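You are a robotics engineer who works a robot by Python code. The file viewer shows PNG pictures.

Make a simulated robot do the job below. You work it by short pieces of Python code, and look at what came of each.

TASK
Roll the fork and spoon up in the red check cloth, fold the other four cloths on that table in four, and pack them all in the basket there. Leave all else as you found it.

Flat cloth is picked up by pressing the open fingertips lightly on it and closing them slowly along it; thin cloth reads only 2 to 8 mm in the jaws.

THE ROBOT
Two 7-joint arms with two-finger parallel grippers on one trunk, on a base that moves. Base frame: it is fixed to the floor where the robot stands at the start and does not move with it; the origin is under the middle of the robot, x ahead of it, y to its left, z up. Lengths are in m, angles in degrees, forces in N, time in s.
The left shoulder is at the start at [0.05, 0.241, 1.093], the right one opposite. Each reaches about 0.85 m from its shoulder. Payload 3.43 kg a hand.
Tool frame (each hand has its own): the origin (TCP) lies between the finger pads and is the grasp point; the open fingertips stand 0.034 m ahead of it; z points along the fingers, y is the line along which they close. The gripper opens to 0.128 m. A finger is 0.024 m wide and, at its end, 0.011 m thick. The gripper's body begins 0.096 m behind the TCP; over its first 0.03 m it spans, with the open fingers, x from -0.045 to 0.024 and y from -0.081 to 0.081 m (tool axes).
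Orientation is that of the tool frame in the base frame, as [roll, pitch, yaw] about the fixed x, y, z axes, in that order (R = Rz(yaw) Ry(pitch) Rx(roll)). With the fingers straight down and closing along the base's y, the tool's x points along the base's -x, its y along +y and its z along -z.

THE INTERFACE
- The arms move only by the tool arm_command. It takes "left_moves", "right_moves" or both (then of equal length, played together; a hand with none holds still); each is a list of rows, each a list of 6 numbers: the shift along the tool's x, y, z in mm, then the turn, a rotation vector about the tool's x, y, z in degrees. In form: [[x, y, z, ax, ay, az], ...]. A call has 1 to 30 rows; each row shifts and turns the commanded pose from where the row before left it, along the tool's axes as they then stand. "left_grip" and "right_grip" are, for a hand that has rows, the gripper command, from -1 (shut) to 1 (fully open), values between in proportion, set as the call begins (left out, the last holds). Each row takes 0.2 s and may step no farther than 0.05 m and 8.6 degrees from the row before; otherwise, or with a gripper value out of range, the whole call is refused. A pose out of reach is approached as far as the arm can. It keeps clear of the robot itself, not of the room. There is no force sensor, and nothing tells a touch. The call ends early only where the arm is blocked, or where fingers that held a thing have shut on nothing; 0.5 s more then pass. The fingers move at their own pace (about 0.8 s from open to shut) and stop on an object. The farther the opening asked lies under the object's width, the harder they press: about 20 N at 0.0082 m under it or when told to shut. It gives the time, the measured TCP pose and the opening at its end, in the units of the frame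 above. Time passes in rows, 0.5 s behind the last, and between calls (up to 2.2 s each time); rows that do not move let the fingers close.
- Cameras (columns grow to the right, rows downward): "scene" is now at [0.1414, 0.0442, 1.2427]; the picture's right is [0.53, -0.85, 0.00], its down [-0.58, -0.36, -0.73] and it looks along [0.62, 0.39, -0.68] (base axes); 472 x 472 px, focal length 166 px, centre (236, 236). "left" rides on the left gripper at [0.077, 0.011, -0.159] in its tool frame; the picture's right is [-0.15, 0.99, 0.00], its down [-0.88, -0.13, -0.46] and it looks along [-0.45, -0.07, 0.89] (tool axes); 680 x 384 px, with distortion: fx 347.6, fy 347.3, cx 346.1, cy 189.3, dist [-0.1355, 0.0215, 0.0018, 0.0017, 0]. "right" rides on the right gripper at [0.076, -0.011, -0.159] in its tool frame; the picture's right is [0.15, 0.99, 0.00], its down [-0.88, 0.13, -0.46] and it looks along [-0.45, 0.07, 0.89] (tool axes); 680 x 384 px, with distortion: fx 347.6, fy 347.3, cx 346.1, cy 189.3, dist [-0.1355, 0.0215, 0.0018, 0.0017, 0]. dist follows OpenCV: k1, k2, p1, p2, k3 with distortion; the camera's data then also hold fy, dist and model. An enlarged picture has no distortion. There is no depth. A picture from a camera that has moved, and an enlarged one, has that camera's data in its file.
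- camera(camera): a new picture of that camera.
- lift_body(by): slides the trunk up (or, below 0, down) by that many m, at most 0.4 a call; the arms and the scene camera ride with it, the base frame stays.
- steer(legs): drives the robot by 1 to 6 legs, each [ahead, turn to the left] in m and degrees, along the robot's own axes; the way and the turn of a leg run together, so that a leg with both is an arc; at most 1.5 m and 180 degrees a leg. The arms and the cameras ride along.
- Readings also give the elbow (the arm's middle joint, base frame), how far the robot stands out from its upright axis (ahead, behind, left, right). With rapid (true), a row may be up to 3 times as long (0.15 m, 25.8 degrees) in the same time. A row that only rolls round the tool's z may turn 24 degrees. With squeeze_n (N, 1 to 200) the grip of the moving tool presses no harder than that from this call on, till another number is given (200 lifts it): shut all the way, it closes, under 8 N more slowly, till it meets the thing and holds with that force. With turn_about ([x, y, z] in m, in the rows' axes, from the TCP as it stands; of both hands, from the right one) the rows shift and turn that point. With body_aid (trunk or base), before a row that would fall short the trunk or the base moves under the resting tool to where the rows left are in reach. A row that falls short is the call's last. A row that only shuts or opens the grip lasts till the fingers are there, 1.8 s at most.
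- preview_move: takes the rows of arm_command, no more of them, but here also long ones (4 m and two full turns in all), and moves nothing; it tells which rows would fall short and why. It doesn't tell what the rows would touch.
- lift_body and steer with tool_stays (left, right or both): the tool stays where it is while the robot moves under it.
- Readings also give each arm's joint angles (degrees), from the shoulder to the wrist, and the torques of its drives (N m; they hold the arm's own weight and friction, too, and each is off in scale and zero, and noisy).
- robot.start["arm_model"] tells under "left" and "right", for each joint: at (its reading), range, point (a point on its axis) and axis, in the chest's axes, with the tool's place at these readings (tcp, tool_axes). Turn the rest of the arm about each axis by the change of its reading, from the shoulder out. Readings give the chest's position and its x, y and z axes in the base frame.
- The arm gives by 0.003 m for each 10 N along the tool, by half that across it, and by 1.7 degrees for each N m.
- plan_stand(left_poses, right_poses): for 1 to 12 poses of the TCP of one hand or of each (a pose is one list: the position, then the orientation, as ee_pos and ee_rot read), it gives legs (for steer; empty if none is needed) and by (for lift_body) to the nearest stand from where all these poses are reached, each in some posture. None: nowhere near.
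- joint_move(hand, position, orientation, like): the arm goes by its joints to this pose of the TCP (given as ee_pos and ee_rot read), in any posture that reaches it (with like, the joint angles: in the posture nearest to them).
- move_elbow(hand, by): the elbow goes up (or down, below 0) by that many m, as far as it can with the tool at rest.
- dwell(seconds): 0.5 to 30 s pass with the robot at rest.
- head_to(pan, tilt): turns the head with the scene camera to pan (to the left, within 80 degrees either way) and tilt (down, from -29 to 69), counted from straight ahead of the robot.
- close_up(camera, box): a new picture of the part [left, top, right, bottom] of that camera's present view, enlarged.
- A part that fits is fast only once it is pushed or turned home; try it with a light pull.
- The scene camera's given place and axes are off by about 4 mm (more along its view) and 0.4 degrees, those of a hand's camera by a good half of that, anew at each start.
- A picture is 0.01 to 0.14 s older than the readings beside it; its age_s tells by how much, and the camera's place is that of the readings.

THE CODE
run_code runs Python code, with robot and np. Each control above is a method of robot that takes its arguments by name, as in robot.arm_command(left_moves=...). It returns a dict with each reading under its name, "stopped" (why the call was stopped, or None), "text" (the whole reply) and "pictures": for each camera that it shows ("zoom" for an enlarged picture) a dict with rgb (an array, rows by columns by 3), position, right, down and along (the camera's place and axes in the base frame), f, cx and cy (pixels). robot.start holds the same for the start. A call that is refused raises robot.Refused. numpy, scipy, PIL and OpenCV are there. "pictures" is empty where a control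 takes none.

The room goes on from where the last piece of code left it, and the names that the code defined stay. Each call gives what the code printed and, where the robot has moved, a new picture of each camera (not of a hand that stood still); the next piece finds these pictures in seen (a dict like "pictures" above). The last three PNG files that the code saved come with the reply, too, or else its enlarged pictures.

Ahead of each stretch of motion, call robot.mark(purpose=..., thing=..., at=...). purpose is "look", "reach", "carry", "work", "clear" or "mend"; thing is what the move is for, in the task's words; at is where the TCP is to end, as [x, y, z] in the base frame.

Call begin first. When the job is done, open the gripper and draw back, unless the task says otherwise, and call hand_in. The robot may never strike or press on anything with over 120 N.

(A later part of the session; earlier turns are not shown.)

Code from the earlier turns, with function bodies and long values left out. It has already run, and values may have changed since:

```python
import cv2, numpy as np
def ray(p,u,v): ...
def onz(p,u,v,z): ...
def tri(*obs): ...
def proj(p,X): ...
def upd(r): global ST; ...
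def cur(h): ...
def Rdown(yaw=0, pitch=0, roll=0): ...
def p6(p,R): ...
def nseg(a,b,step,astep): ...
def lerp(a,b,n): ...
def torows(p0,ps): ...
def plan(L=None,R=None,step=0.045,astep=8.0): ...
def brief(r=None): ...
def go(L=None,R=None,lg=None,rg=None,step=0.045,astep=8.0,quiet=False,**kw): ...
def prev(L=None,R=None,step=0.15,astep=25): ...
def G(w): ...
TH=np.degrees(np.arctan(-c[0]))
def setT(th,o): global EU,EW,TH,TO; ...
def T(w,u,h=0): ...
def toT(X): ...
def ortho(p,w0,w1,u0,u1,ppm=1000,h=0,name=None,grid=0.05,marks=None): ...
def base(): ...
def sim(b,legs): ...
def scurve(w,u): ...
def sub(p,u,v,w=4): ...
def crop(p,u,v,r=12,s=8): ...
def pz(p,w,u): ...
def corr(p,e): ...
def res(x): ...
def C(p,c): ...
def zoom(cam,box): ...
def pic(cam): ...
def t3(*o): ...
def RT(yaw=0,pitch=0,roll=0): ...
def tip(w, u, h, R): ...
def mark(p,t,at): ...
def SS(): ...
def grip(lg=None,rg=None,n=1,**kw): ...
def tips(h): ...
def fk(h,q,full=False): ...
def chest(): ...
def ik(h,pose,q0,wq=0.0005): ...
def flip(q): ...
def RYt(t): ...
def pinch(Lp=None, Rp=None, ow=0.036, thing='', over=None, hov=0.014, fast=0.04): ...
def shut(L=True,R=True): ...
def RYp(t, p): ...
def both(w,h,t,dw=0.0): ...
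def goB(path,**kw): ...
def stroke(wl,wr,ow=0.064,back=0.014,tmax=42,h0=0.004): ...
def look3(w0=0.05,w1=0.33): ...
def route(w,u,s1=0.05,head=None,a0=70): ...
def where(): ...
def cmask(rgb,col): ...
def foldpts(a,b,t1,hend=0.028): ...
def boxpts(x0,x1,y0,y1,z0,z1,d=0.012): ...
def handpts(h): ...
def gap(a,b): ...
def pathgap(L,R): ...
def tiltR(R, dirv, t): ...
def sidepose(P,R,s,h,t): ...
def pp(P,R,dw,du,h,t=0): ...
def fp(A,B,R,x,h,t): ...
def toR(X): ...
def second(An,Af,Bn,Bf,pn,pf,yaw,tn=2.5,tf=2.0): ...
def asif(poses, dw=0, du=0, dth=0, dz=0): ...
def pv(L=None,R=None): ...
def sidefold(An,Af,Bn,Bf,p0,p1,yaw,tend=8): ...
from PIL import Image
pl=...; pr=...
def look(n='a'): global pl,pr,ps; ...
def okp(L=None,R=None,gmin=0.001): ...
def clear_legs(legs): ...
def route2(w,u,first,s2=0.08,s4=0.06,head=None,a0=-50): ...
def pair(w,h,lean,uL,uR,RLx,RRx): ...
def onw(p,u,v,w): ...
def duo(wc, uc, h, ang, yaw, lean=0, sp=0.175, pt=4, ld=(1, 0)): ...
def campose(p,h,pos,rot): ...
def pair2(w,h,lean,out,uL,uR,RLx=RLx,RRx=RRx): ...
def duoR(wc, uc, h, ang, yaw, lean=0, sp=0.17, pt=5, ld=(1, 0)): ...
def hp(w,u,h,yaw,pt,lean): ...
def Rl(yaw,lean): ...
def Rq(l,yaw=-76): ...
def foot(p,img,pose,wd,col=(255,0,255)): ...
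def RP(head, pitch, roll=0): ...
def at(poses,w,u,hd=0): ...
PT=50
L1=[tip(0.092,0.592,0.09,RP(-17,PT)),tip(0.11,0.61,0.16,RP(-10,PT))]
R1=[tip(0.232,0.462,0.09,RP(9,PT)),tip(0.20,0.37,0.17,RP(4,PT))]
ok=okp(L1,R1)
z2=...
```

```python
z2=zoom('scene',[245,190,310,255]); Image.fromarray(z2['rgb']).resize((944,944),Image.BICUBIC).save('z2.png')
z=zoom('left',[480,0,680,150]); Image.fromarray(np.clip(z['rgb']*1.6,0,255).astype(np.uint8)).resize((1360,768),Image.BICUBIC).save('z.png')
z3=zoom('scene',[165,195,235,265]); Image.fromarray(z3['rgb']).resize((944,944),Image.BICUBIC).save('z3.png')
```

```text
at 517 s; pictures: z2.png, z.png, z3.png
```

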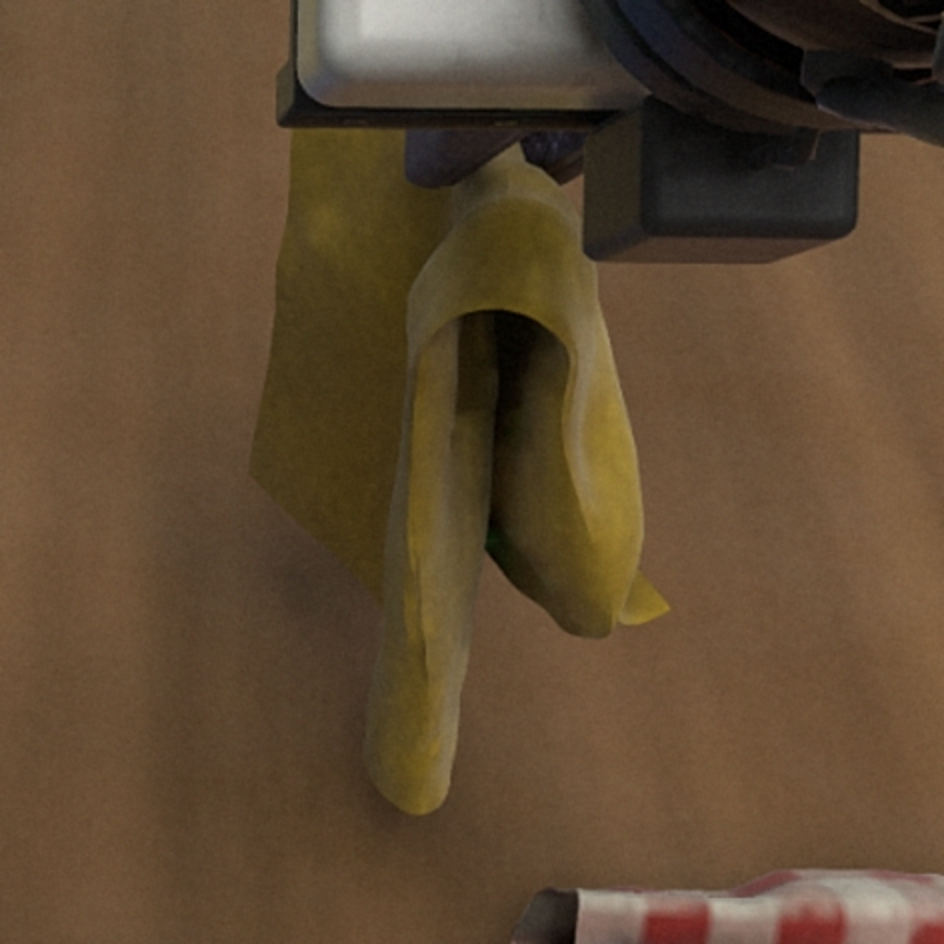

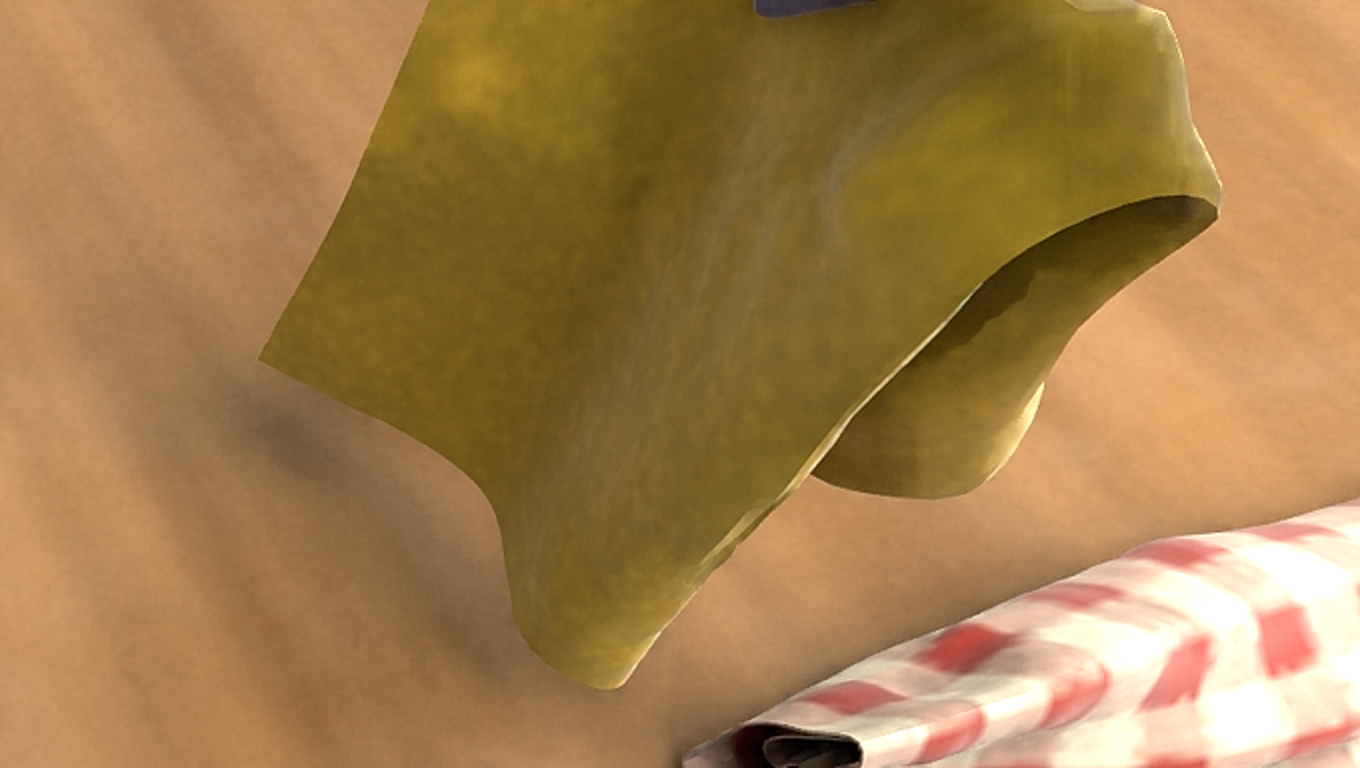

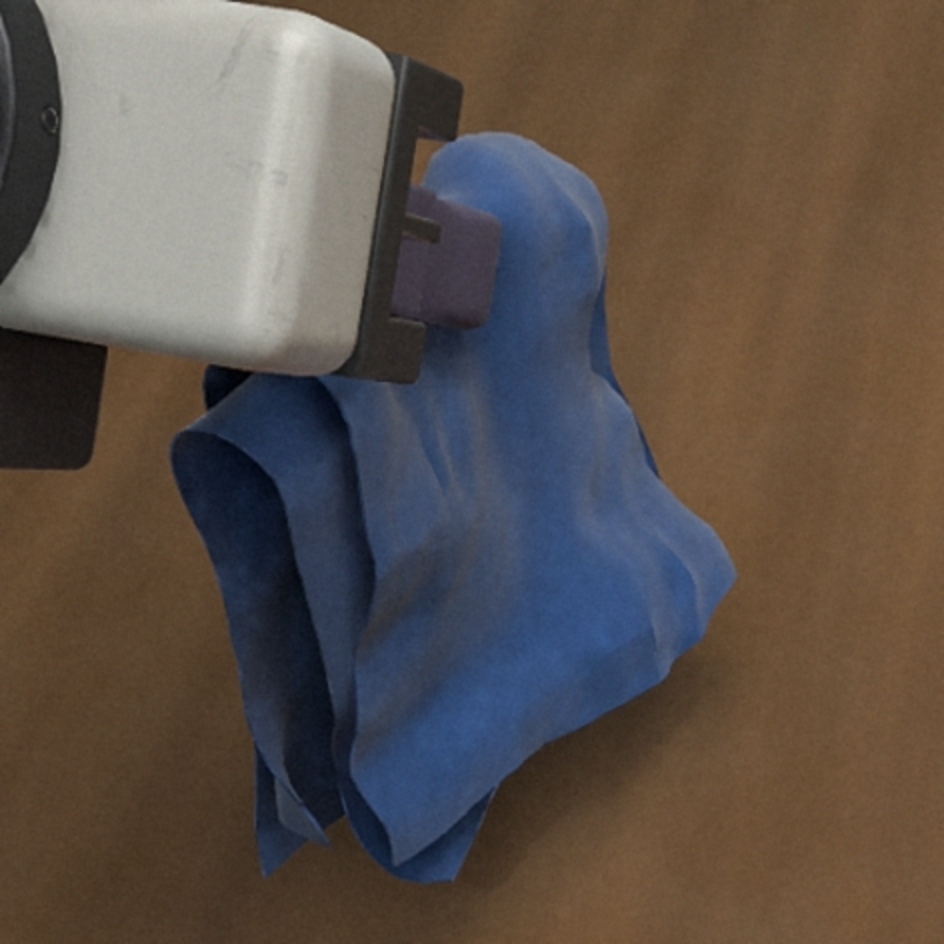

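```python
b=base();bt=toT([b[0],b[1],0])
Lc=[tip(bt[0]+0.58,bt[1]+0.23,0.22,RP(0,PT))];Rc=[tip(bt[0]+0.60,bt[1]-0.22,0.22,RP(0,PT))]
ok=okp(Lc,Rc)
legs=route(-0.228,-0.375,s1=0.06,a0=75);print(legs)
tr=sim(base(),legs);print([ (np.round(toT([e[0],e[1],0])[:2],2).tolist(),round(e[2]-TH)) for e in tr[9::10]])
if ok:
    mark('carry','blue and yellow cloths',T(0.585,-0.04,0.16))
    go(Lc,Rc,step=0.03)
    r=upd(robot.steer(legs=legs));brief();b=base();print(toT([b[0],b[1],0]),b[2]-TH)
    look();print(tips('left'),tips('right'))
    z2=zoom('scene',[140,150,340,300]); Image.fromarray(z2['rgb']).resize((944,944),Image.BICUBIC).save('z2.png')
```

```text
[0.135] every row is in reach
[[0.06, -80.96888395422735], [0.7742995868896533, 0.0], [0.06, 80.8031509605749]]
[([-0.42, 0.46], -20), ([-0.41, 0.45], -40), ([-0.4, 0.44], -61), ([-0.39, 0.43], -81), ([-0.36, 0.23], -81), ([-0.33, 0.04], -81), ([-0.3, -0.15], -81), ([-0.27, -0.34], -81), ([-0.27, -0.35], -61), ([-0.26, -0.36], -40), ([-0.24, -0.37], -20), ([-0.23, -0.37], 0)]
t 518.1 stop None | L [0.4312, 0.7003, 1.0419] [-179.7, -50.1, 12.0] 0.0108 | R [0.5427, 0.2638, 1.0429] [-179.7, -50.0, 11.9] 0.0116
t 529.4 stop None | L [0.8018, -0.0967, 1.0416] [-179.8, -50.1, 9.5] 0.0108 | R [0.8938, -0.5371, 1.0424] [-179.7, -49.9, 8.8] 0.0029
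[-0.2456 -0.3766 -0.8005] -2.434267006347538
[ 0.3437 -0.1663  0.2193] [ 0.3433 -0.6165  0.22  ]
at 531 s; pictures: scene, right, left, a_l.png, a_r.png, z2.png
```

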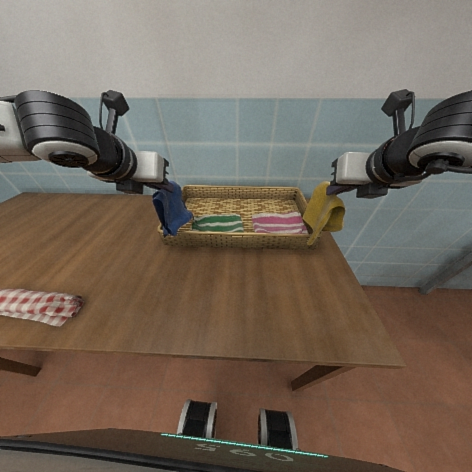

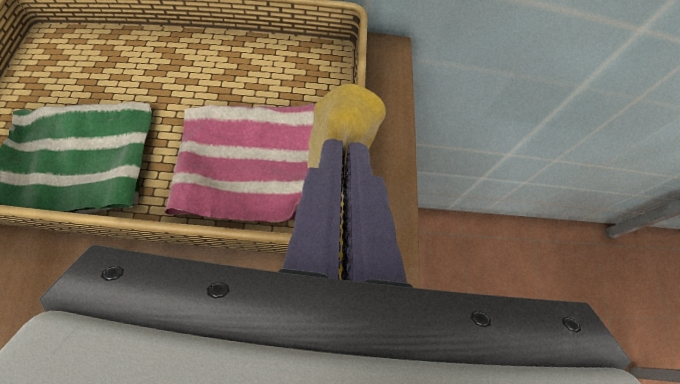

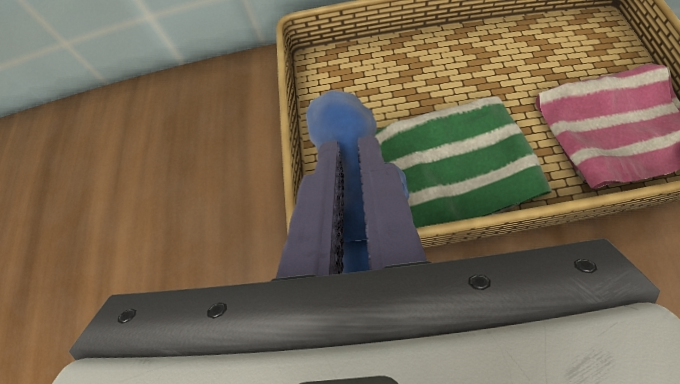

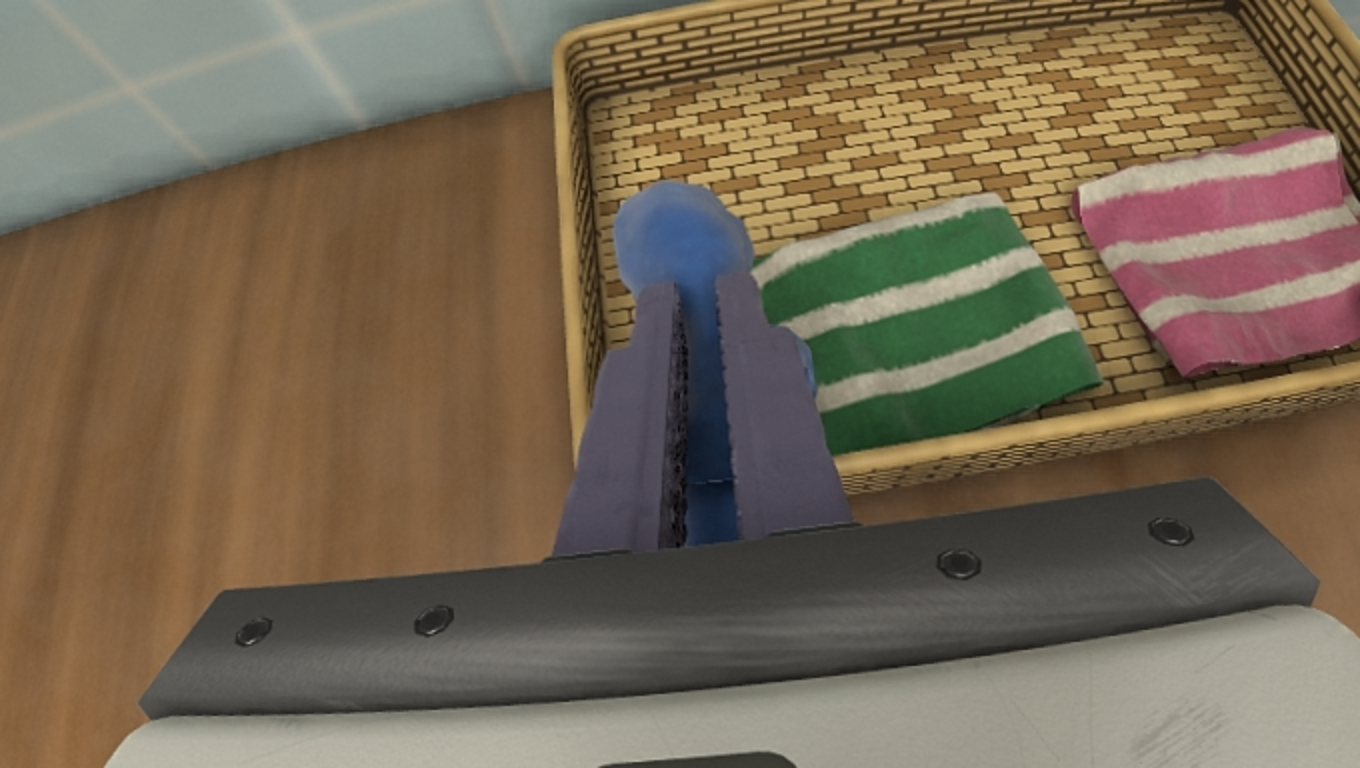

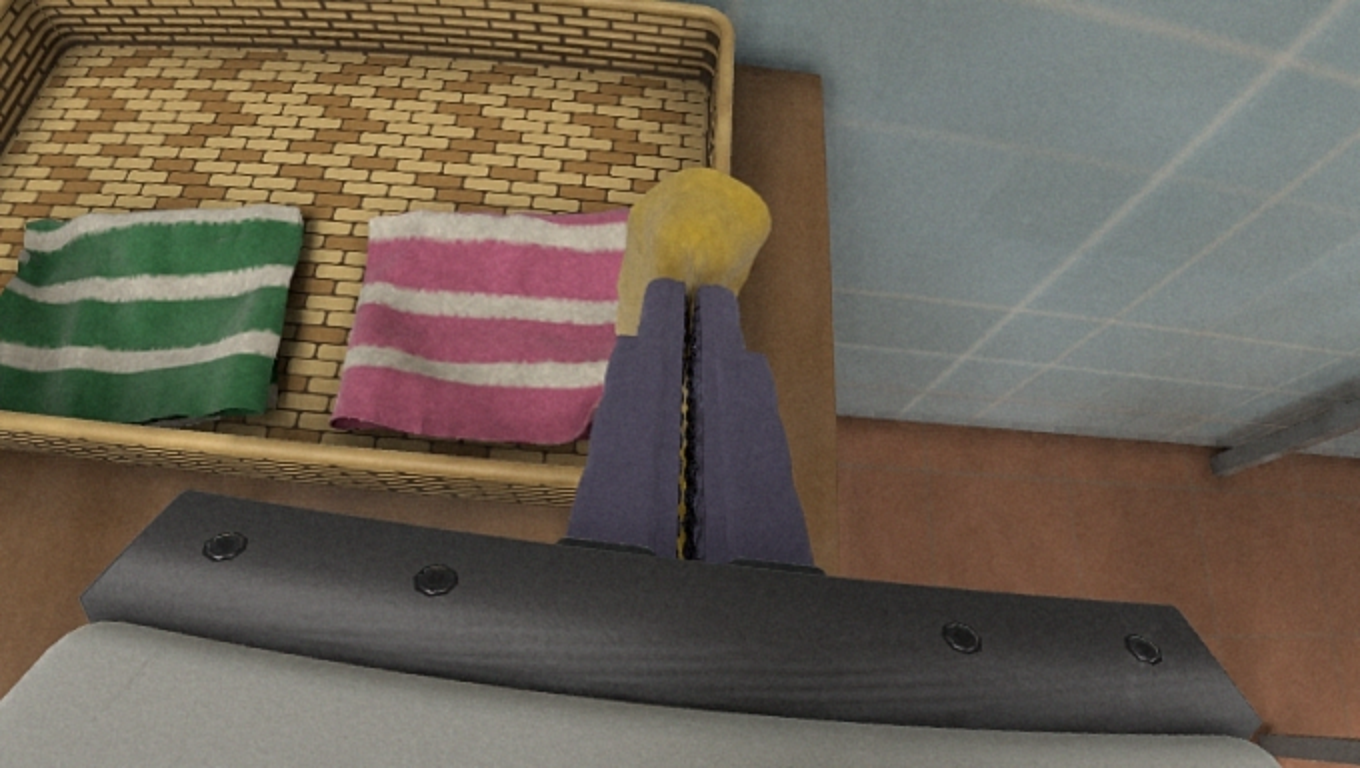

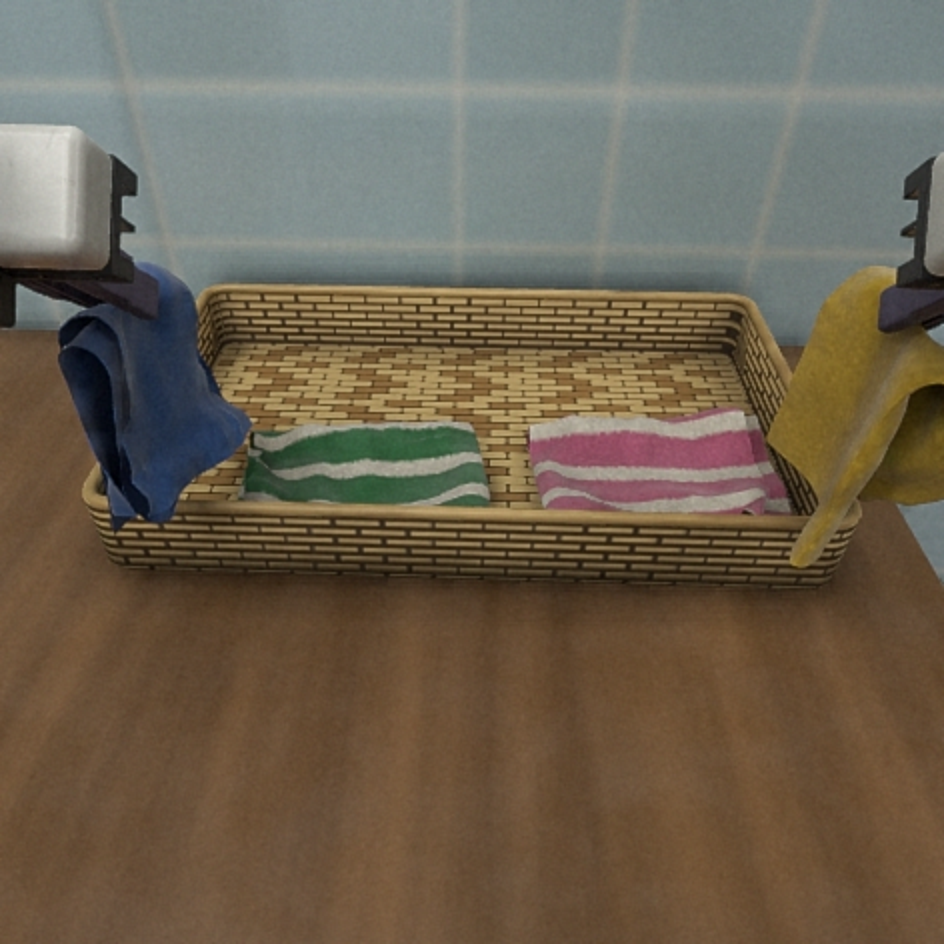

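```python
z2=zoom('scene',[290,170,370,255]); Image.fromarray(z2['rgb']).resize((944,944),Image.BICUBIC).save('z2.png')
ortho([pl,pr],0.30,0.74,-0.74,-0.04,ppm=1500,h=0.008,name='o.png')
Lq=[tip(w,u,h,RP(0,PT)) for w,u,h in [(0.46,-0.05,0.21),(0.585,-0.03,0.15),(0.585,-0.068,0.13),(0.587,-0.128,0.108),(0.59,-0.183,0.07),(0.595,-0.22,0.045),(0.597,-0.25,0.032),(0.60,-0.345,0.028)]]
Rq_=[tip(w,u,h,RP(0,PT)) for w,u,h in [(0.46,-0.71,0.21),(0.59,-0.72,0.15),(0.59,-0.68,0.13),(0.595,-0.617,0.108),(0.60,-0.562,0.07),(0.605,-0.527,0.045),(0.607,-0.50,0.032),(0.607,-0.485,0.028)]]
print(pv(Lq,None),'|||',pv(None,Rq_))
b=base();bt=toT([b[0],b[1],0])
print(pv(asif(Lq,0.035,0),None),'|||',pv(None,asif(Rq_,0.035,0)))
```

```text
left hand would fall short: row 10 (row 10: the arm is stretched; short by 0.025 m and 0.0 degrees; no clear posture reaches  ||| right hand would fall short: row 8, 9, 10 (row 8: the arm is stretched; short by 0.005 m and 0.0 degrees; no clear posture re
every row is in reach ||| every row is in reach
at 531 s; pictures: scene, z2.png, o.png
```

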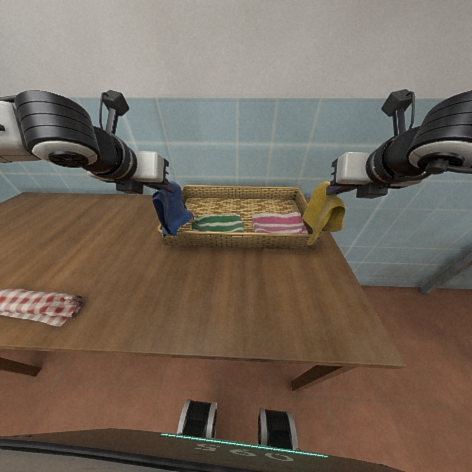

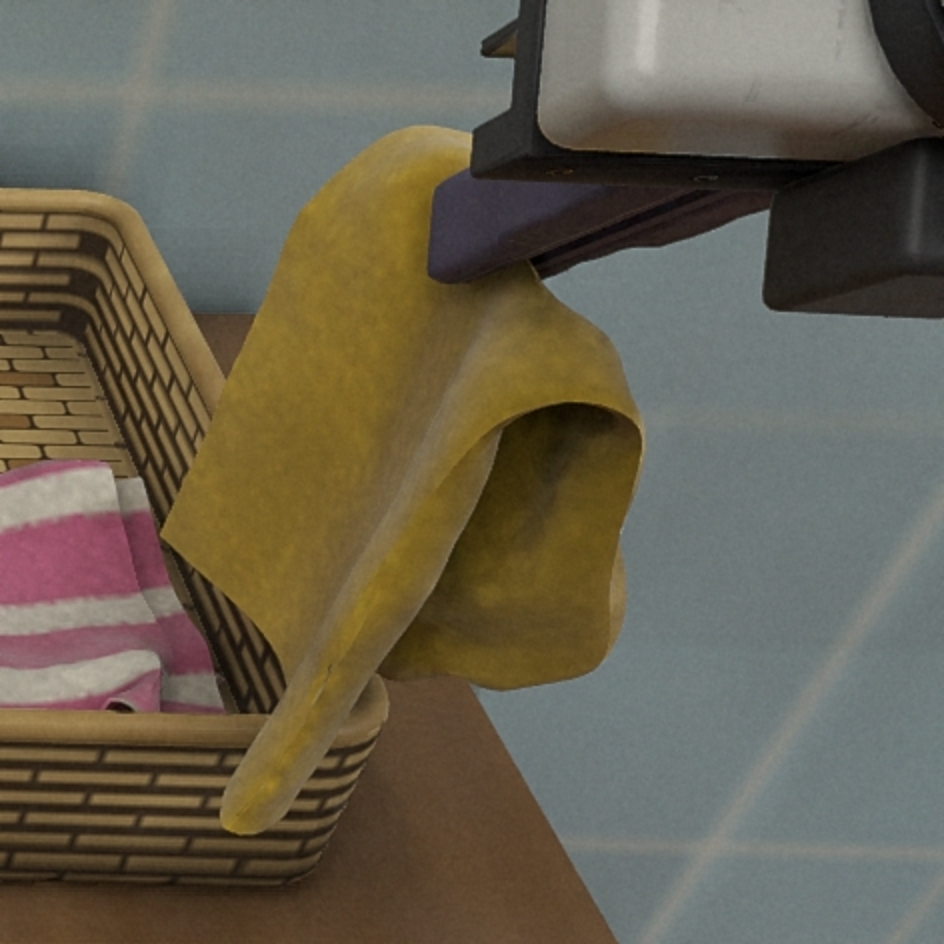

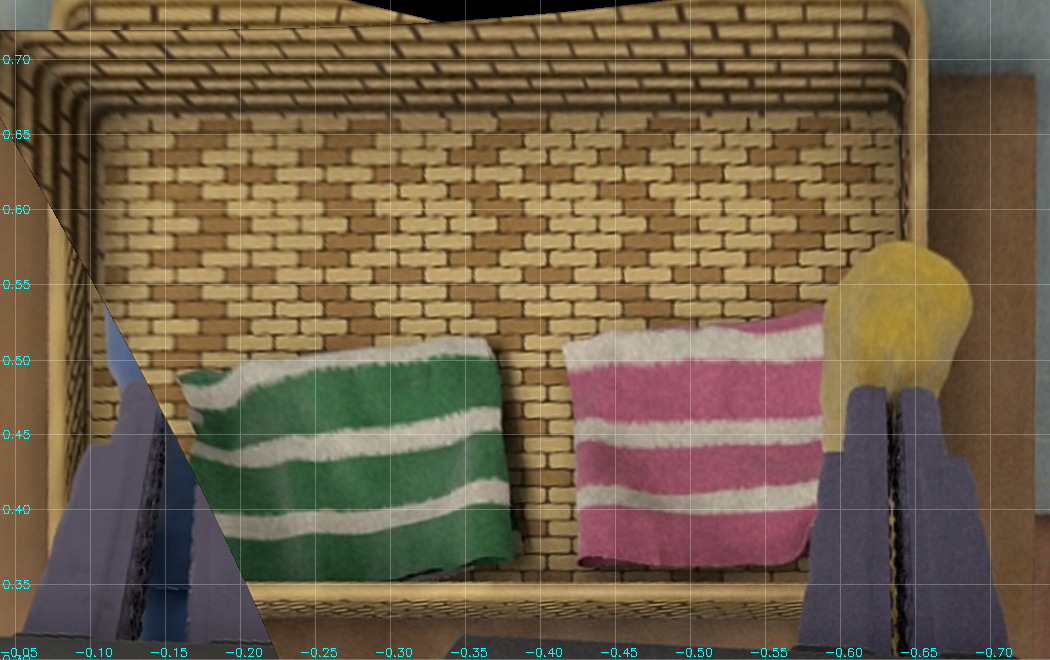

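```python
mark('carry','blue and yellow cloths',T(0.585,-0.04,0.16))
r=upd(robot.steer(legs=[[0.035,2.4]]));b=base();print(toT([b[0],b[1],0]),b[2]-TH)
Rq_=[tip(w,u,h,RP(0,PT)) for w,u,h in [(0.55,-0.595,0.205),(0.595,-0.60,0.15),(0.597,-0.645,0.12),(0.597,-0.70,0.095),(0.597,-0.755,0.095),(0.595,-0.775,0.145)]]
Lq=[tip(w,u,h,RP(0,PT)) for w,u,h in [(0.47,-0.09,0.215),(0.53,-0.05,0.205),(0.56,-0.035,0.19),(0.578,-0.03,0.175),(0.588,-0.03,0.162),(0.59,-0.03,0.152)]]
ok=okp(Lq,Rq_)
if ok:
    go(Lq,Rq_,step=[0.04,0.025,0.015,0.012,0.012,0.018])
    look()
    z2=zoom('scene',[290,165,370,250]); Image.fromarray(z2['rgb']).resize((944,944),Image.BICUBIC).save('z2.png')
```

```text
[-0.2087 -0.3716 -0.8005] 0.36573299365246115
[0.296, 0.351, 0.399, 0.458, 0.517, 0.566] every row is in reach
t 537.7 stop None | L [1.0154, 0.0855, 0.9744] [-179.9, -49.9, 11.6] 0.0108 | R [1.1728, -0.6415, 0.9679] [-179.6, -49.8, 11.3] 0.0029
at 539 s; pictures: scene, right, left, a_l.png, a_r.png, z2.png
```

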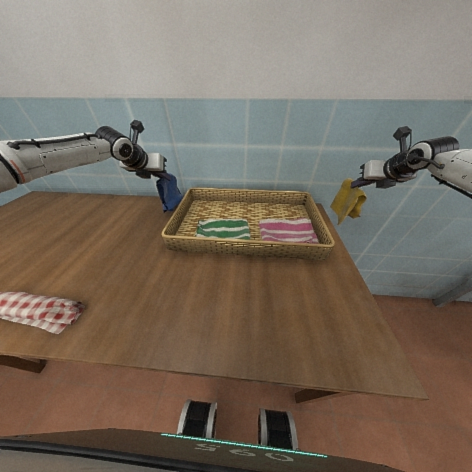

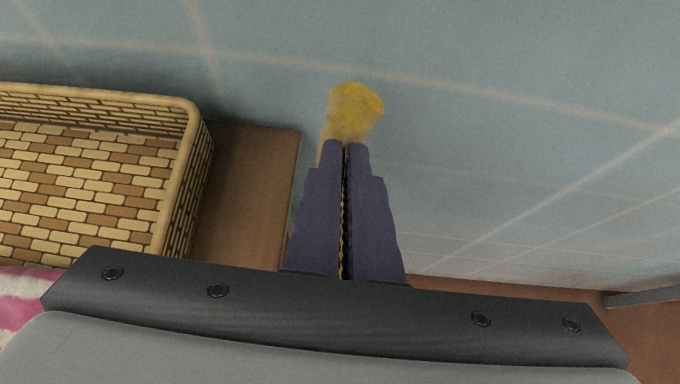

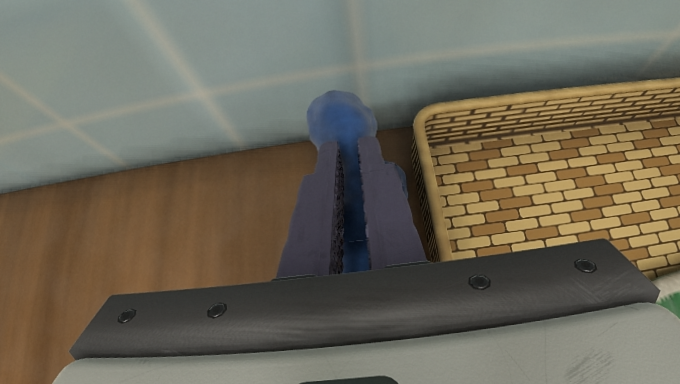

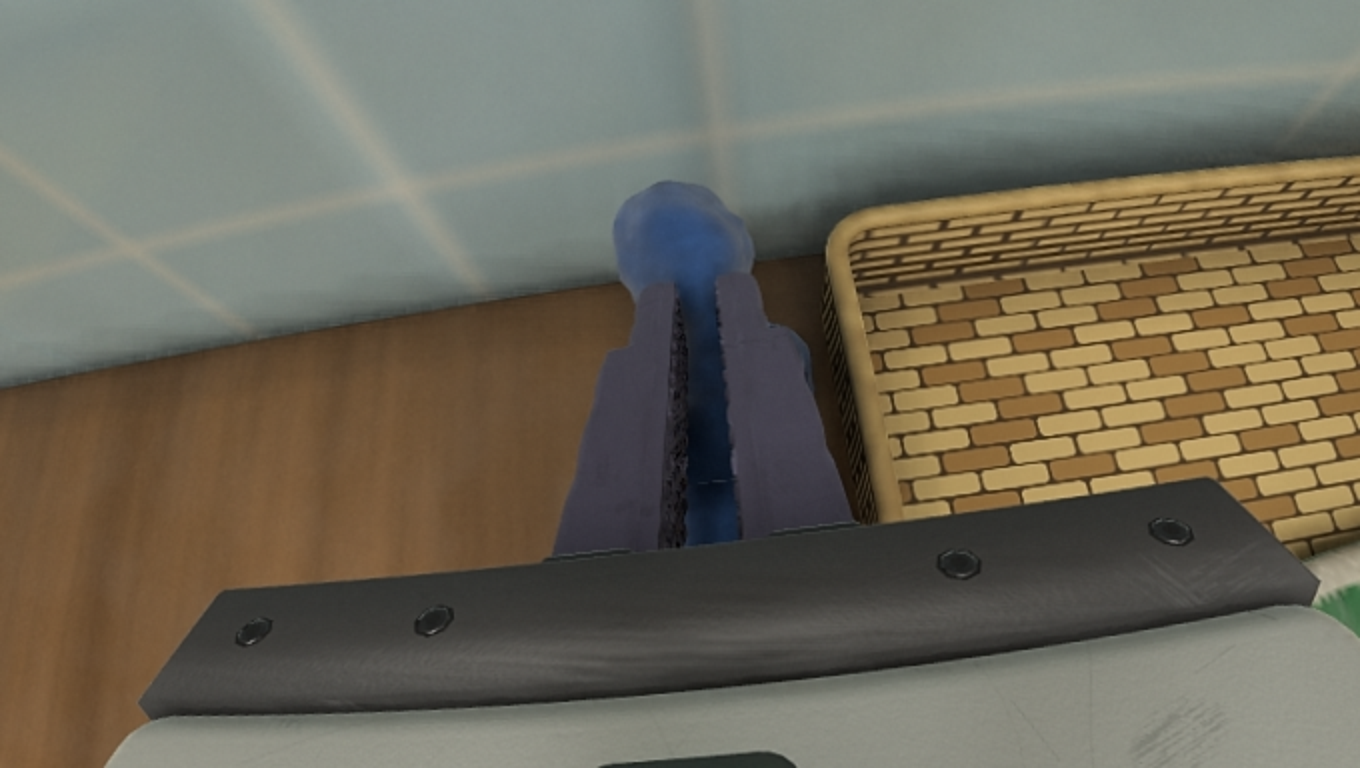

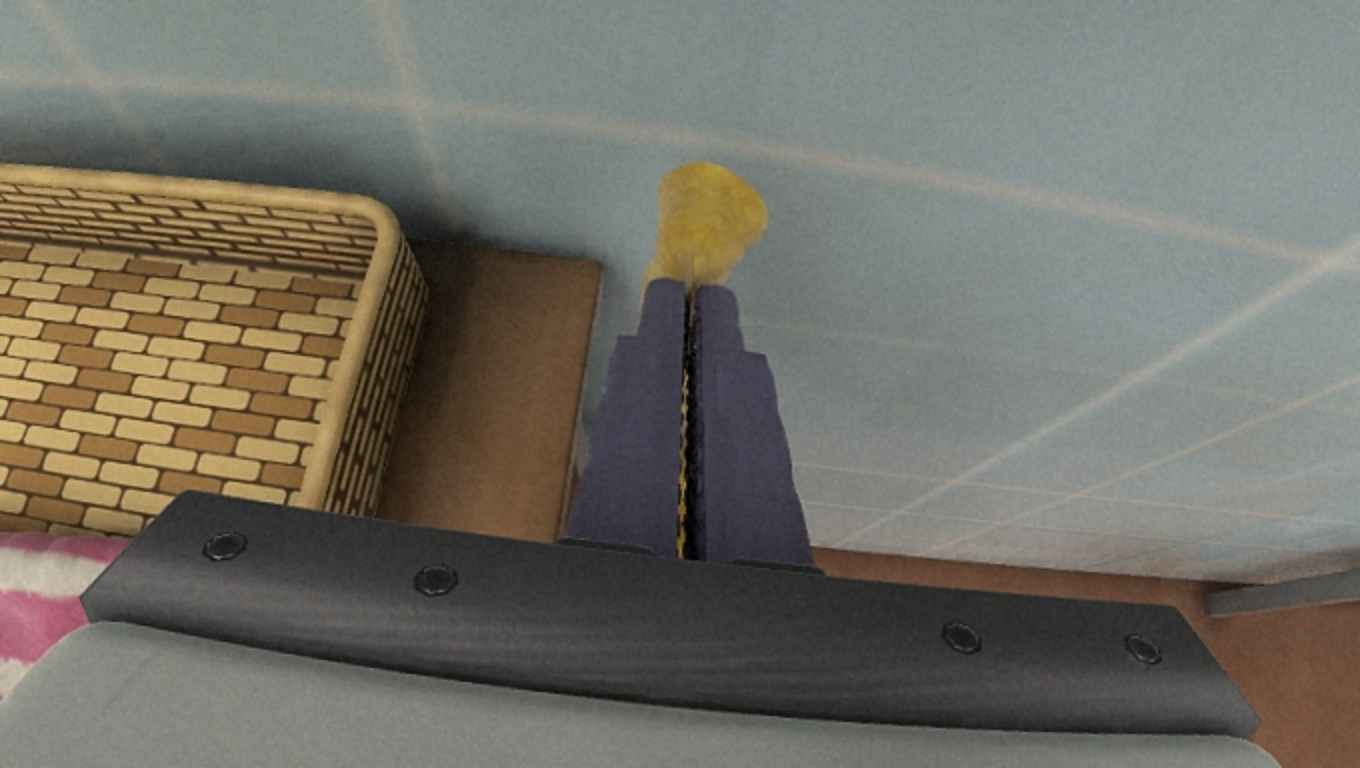

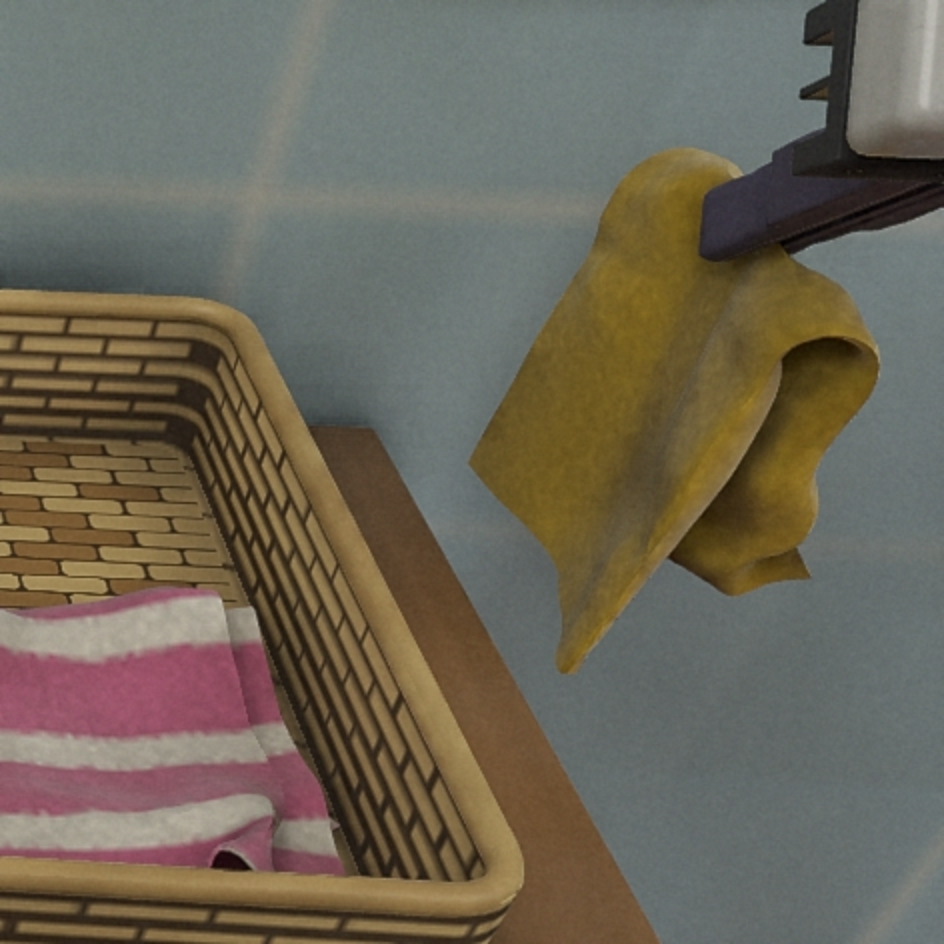

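```python
Lq=[tip(w,u,h,RP(0,PT)) for w,u,h in [(0.589,-0.05,0.138),(0.588,-0.078,0.125),(0.589,-0.13,0.105),(0.592,-0.183,0.07),(0.596,-0.22,0.045),(0.598,-0.25,0.032),(0.598,-0.318,0.028)]]
Rq_=[tip(w,u,h,RP(0,PT)) for w,u,h in [(0.593,-0.72,0.142),(0.593,-0.68,0.128),(0.596,-0.617,0.108),(0.60,-0.562,0.07),(0.604,-0.527,0.045),(0.606,-0.506,0.033),(0.606,-0.492,0.028)]]
ok=okp(Lq,Rq_)
if ok:
    mark('carry','blue and yellow cloths',Lq[-1])
    go(Lq,Rq_,step=[0.022,0.018,0.016,0.015,0.012,0.012,0.015])
    look()
    z2=zoom('scene',[160,165,340,265]); Image.fromarray(z2['rgb']).resize((944,944),Image.BICUBIC).save('z2.png')
```

```text
[0.508, 0.44, 0.325, 0.217, 0.145, 0.094, 0.014] every row is in reach
t 546.0 stop None | L [1.0826, -0.1937, 0.8508] [-180.0, -49.9, 12.2] 0.0108 | R [1.1251, -0.3635, 0.849] [179.4, -50.5, 12.6] 0.0029
at 546 s; pictures: scene, right, left, a_l.png, a_r.png, z2.png
```

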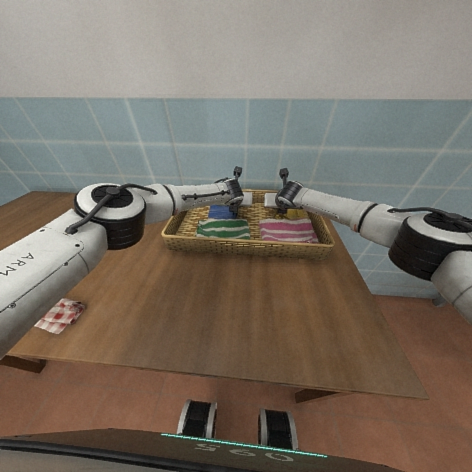

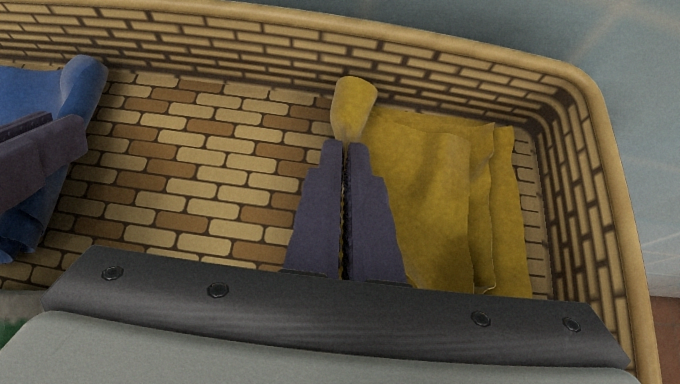

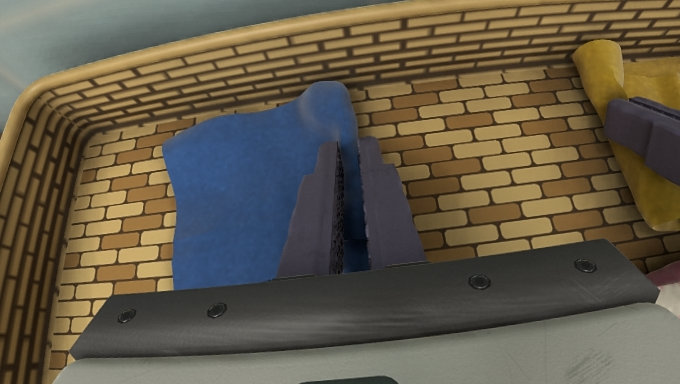

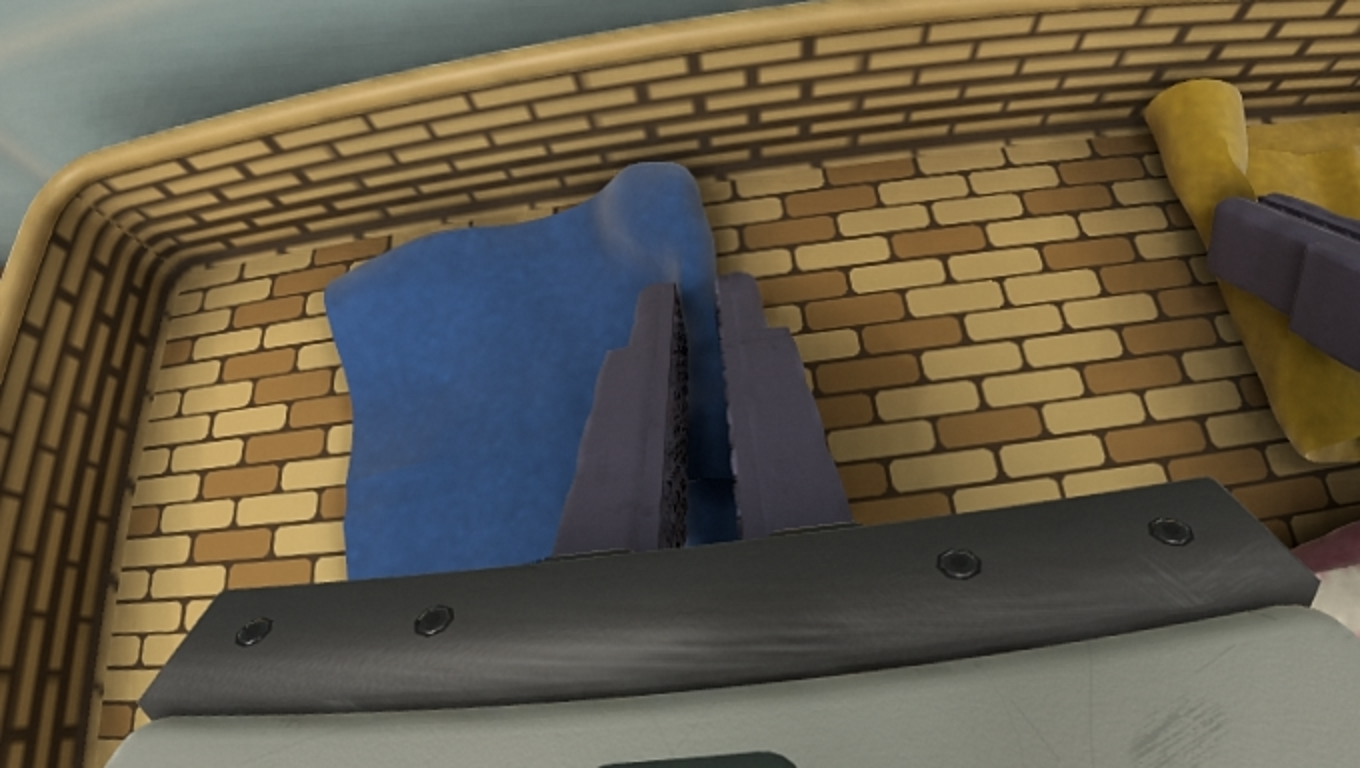

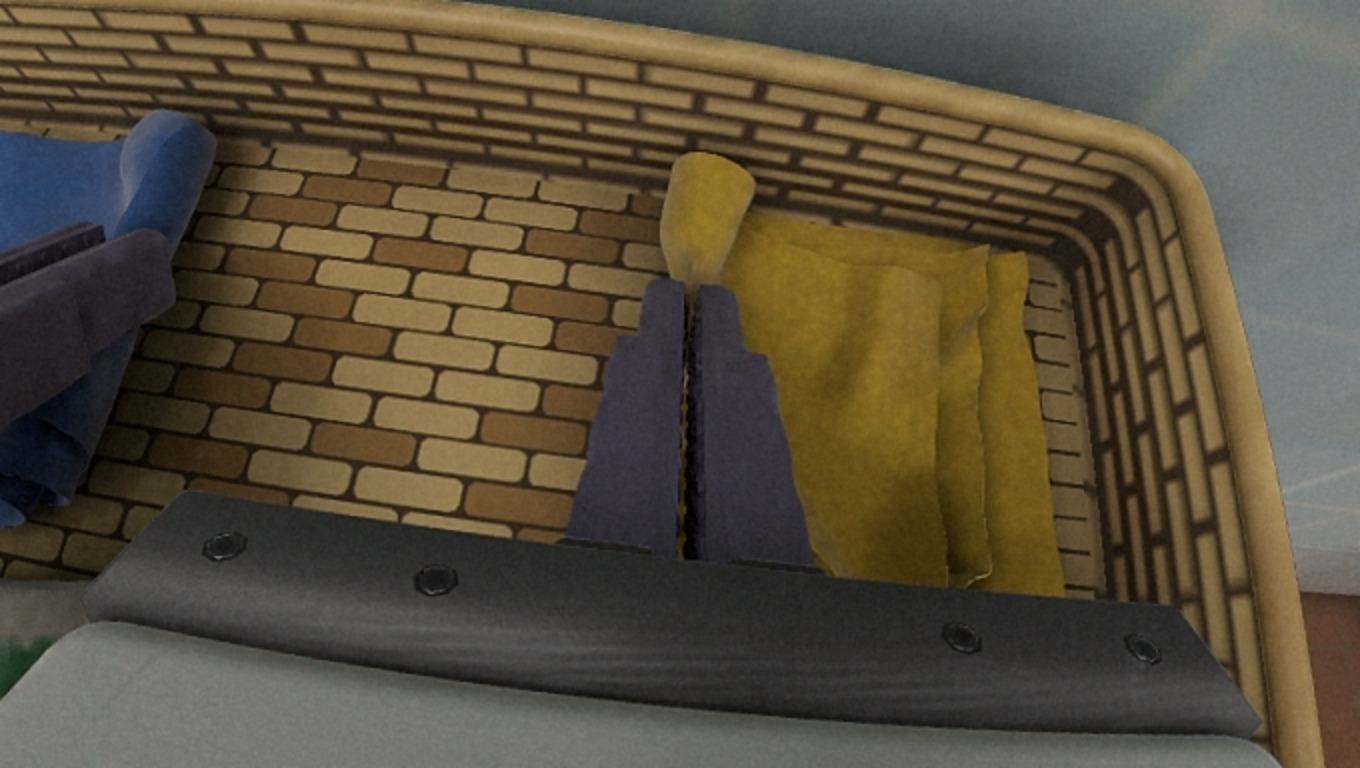

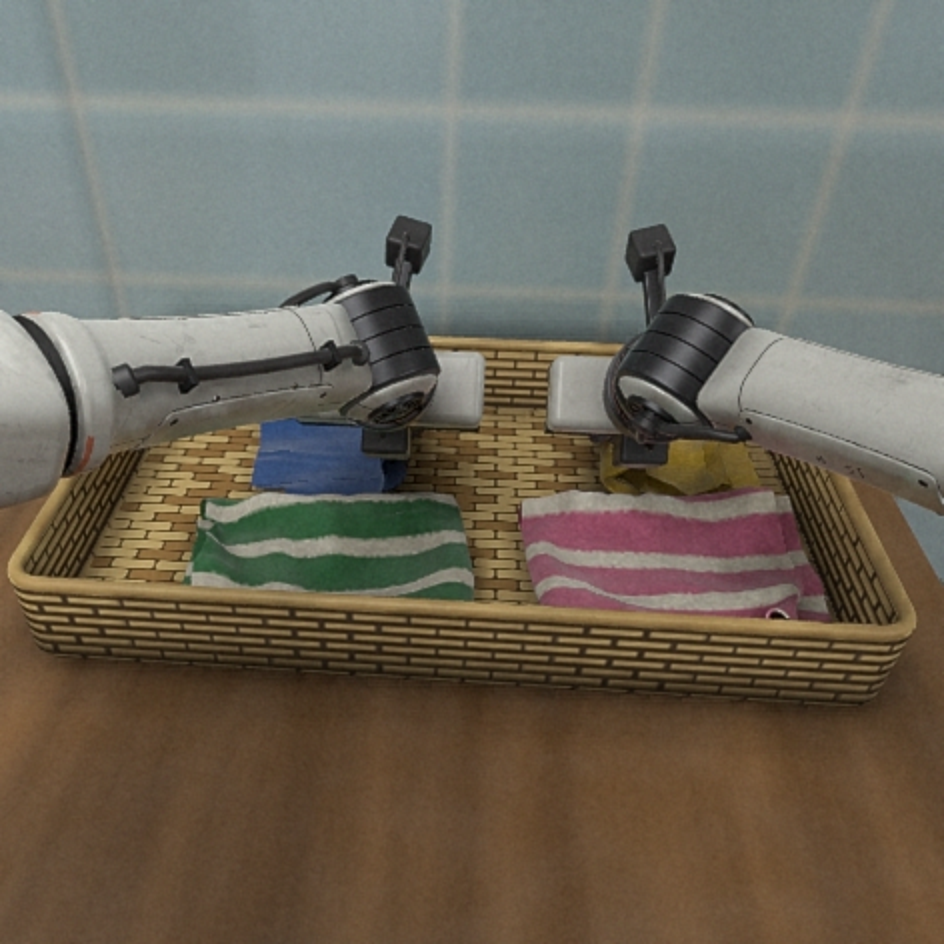

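```python
L0=[tip(0.597,-0.320,0.038,RP(0,PT))];R0=[tip(0.605,-0.490,0.038,RP(0,PT))]
L1=[tip(0.585,-0.318,0.065,RP(0,PT)),tip(0.52,-0.27,0.15,RP(0,44))]
R1=[tip(0.593,-0.492,0.065,RP(0,PT)),tip(0.52,-0.55,0.15,RP(0,44))]
ok=okp(L0+L1,R0+R1)
if ok:
    mark('clear','blue and yellow cloths',L1[-1])
    go(L0,R0,lg=G(0.05),rg=G(0.045),step=0.0025)
    go(L1,R1,step=[0.012,0.03])
    look()
    ortho([pl],0.32,0.70,-0.45,-0.08,ppm=2400,h=0.01,name='o.png')
    ortho([pr],0.32,0.70,-0.68,-0.36,ppm=2400,h=0.01,name='o2.png')
    z2=zoom('scene',[160,165,340,265]); Image.fromarray(z2['rgb']).resize((944,944),Image.BICUBIC).save('z2.png')
```

```text
[0.011, 0.012, 0.03] every row is in reach
t 547.3 stop None | L [1.082, -0.1952, 0.8609] [-180.0, -49.9, 11.6] 0.05 | R [1.1237, -0.3611, 0.86] [179.7, -50.0, 11.9] 0.0446
t 549.4 stop None | L [0.9967, -0.162, 0.9734] [179.7, -44.6, 11.9] 0.05 | R [1.0565, -0.4372, 0.9748] [-179.7, -43.7, 11.7] 0.0446
at 549 s; pictures: scene, right, left, o.png, o2.png, z2.png
```

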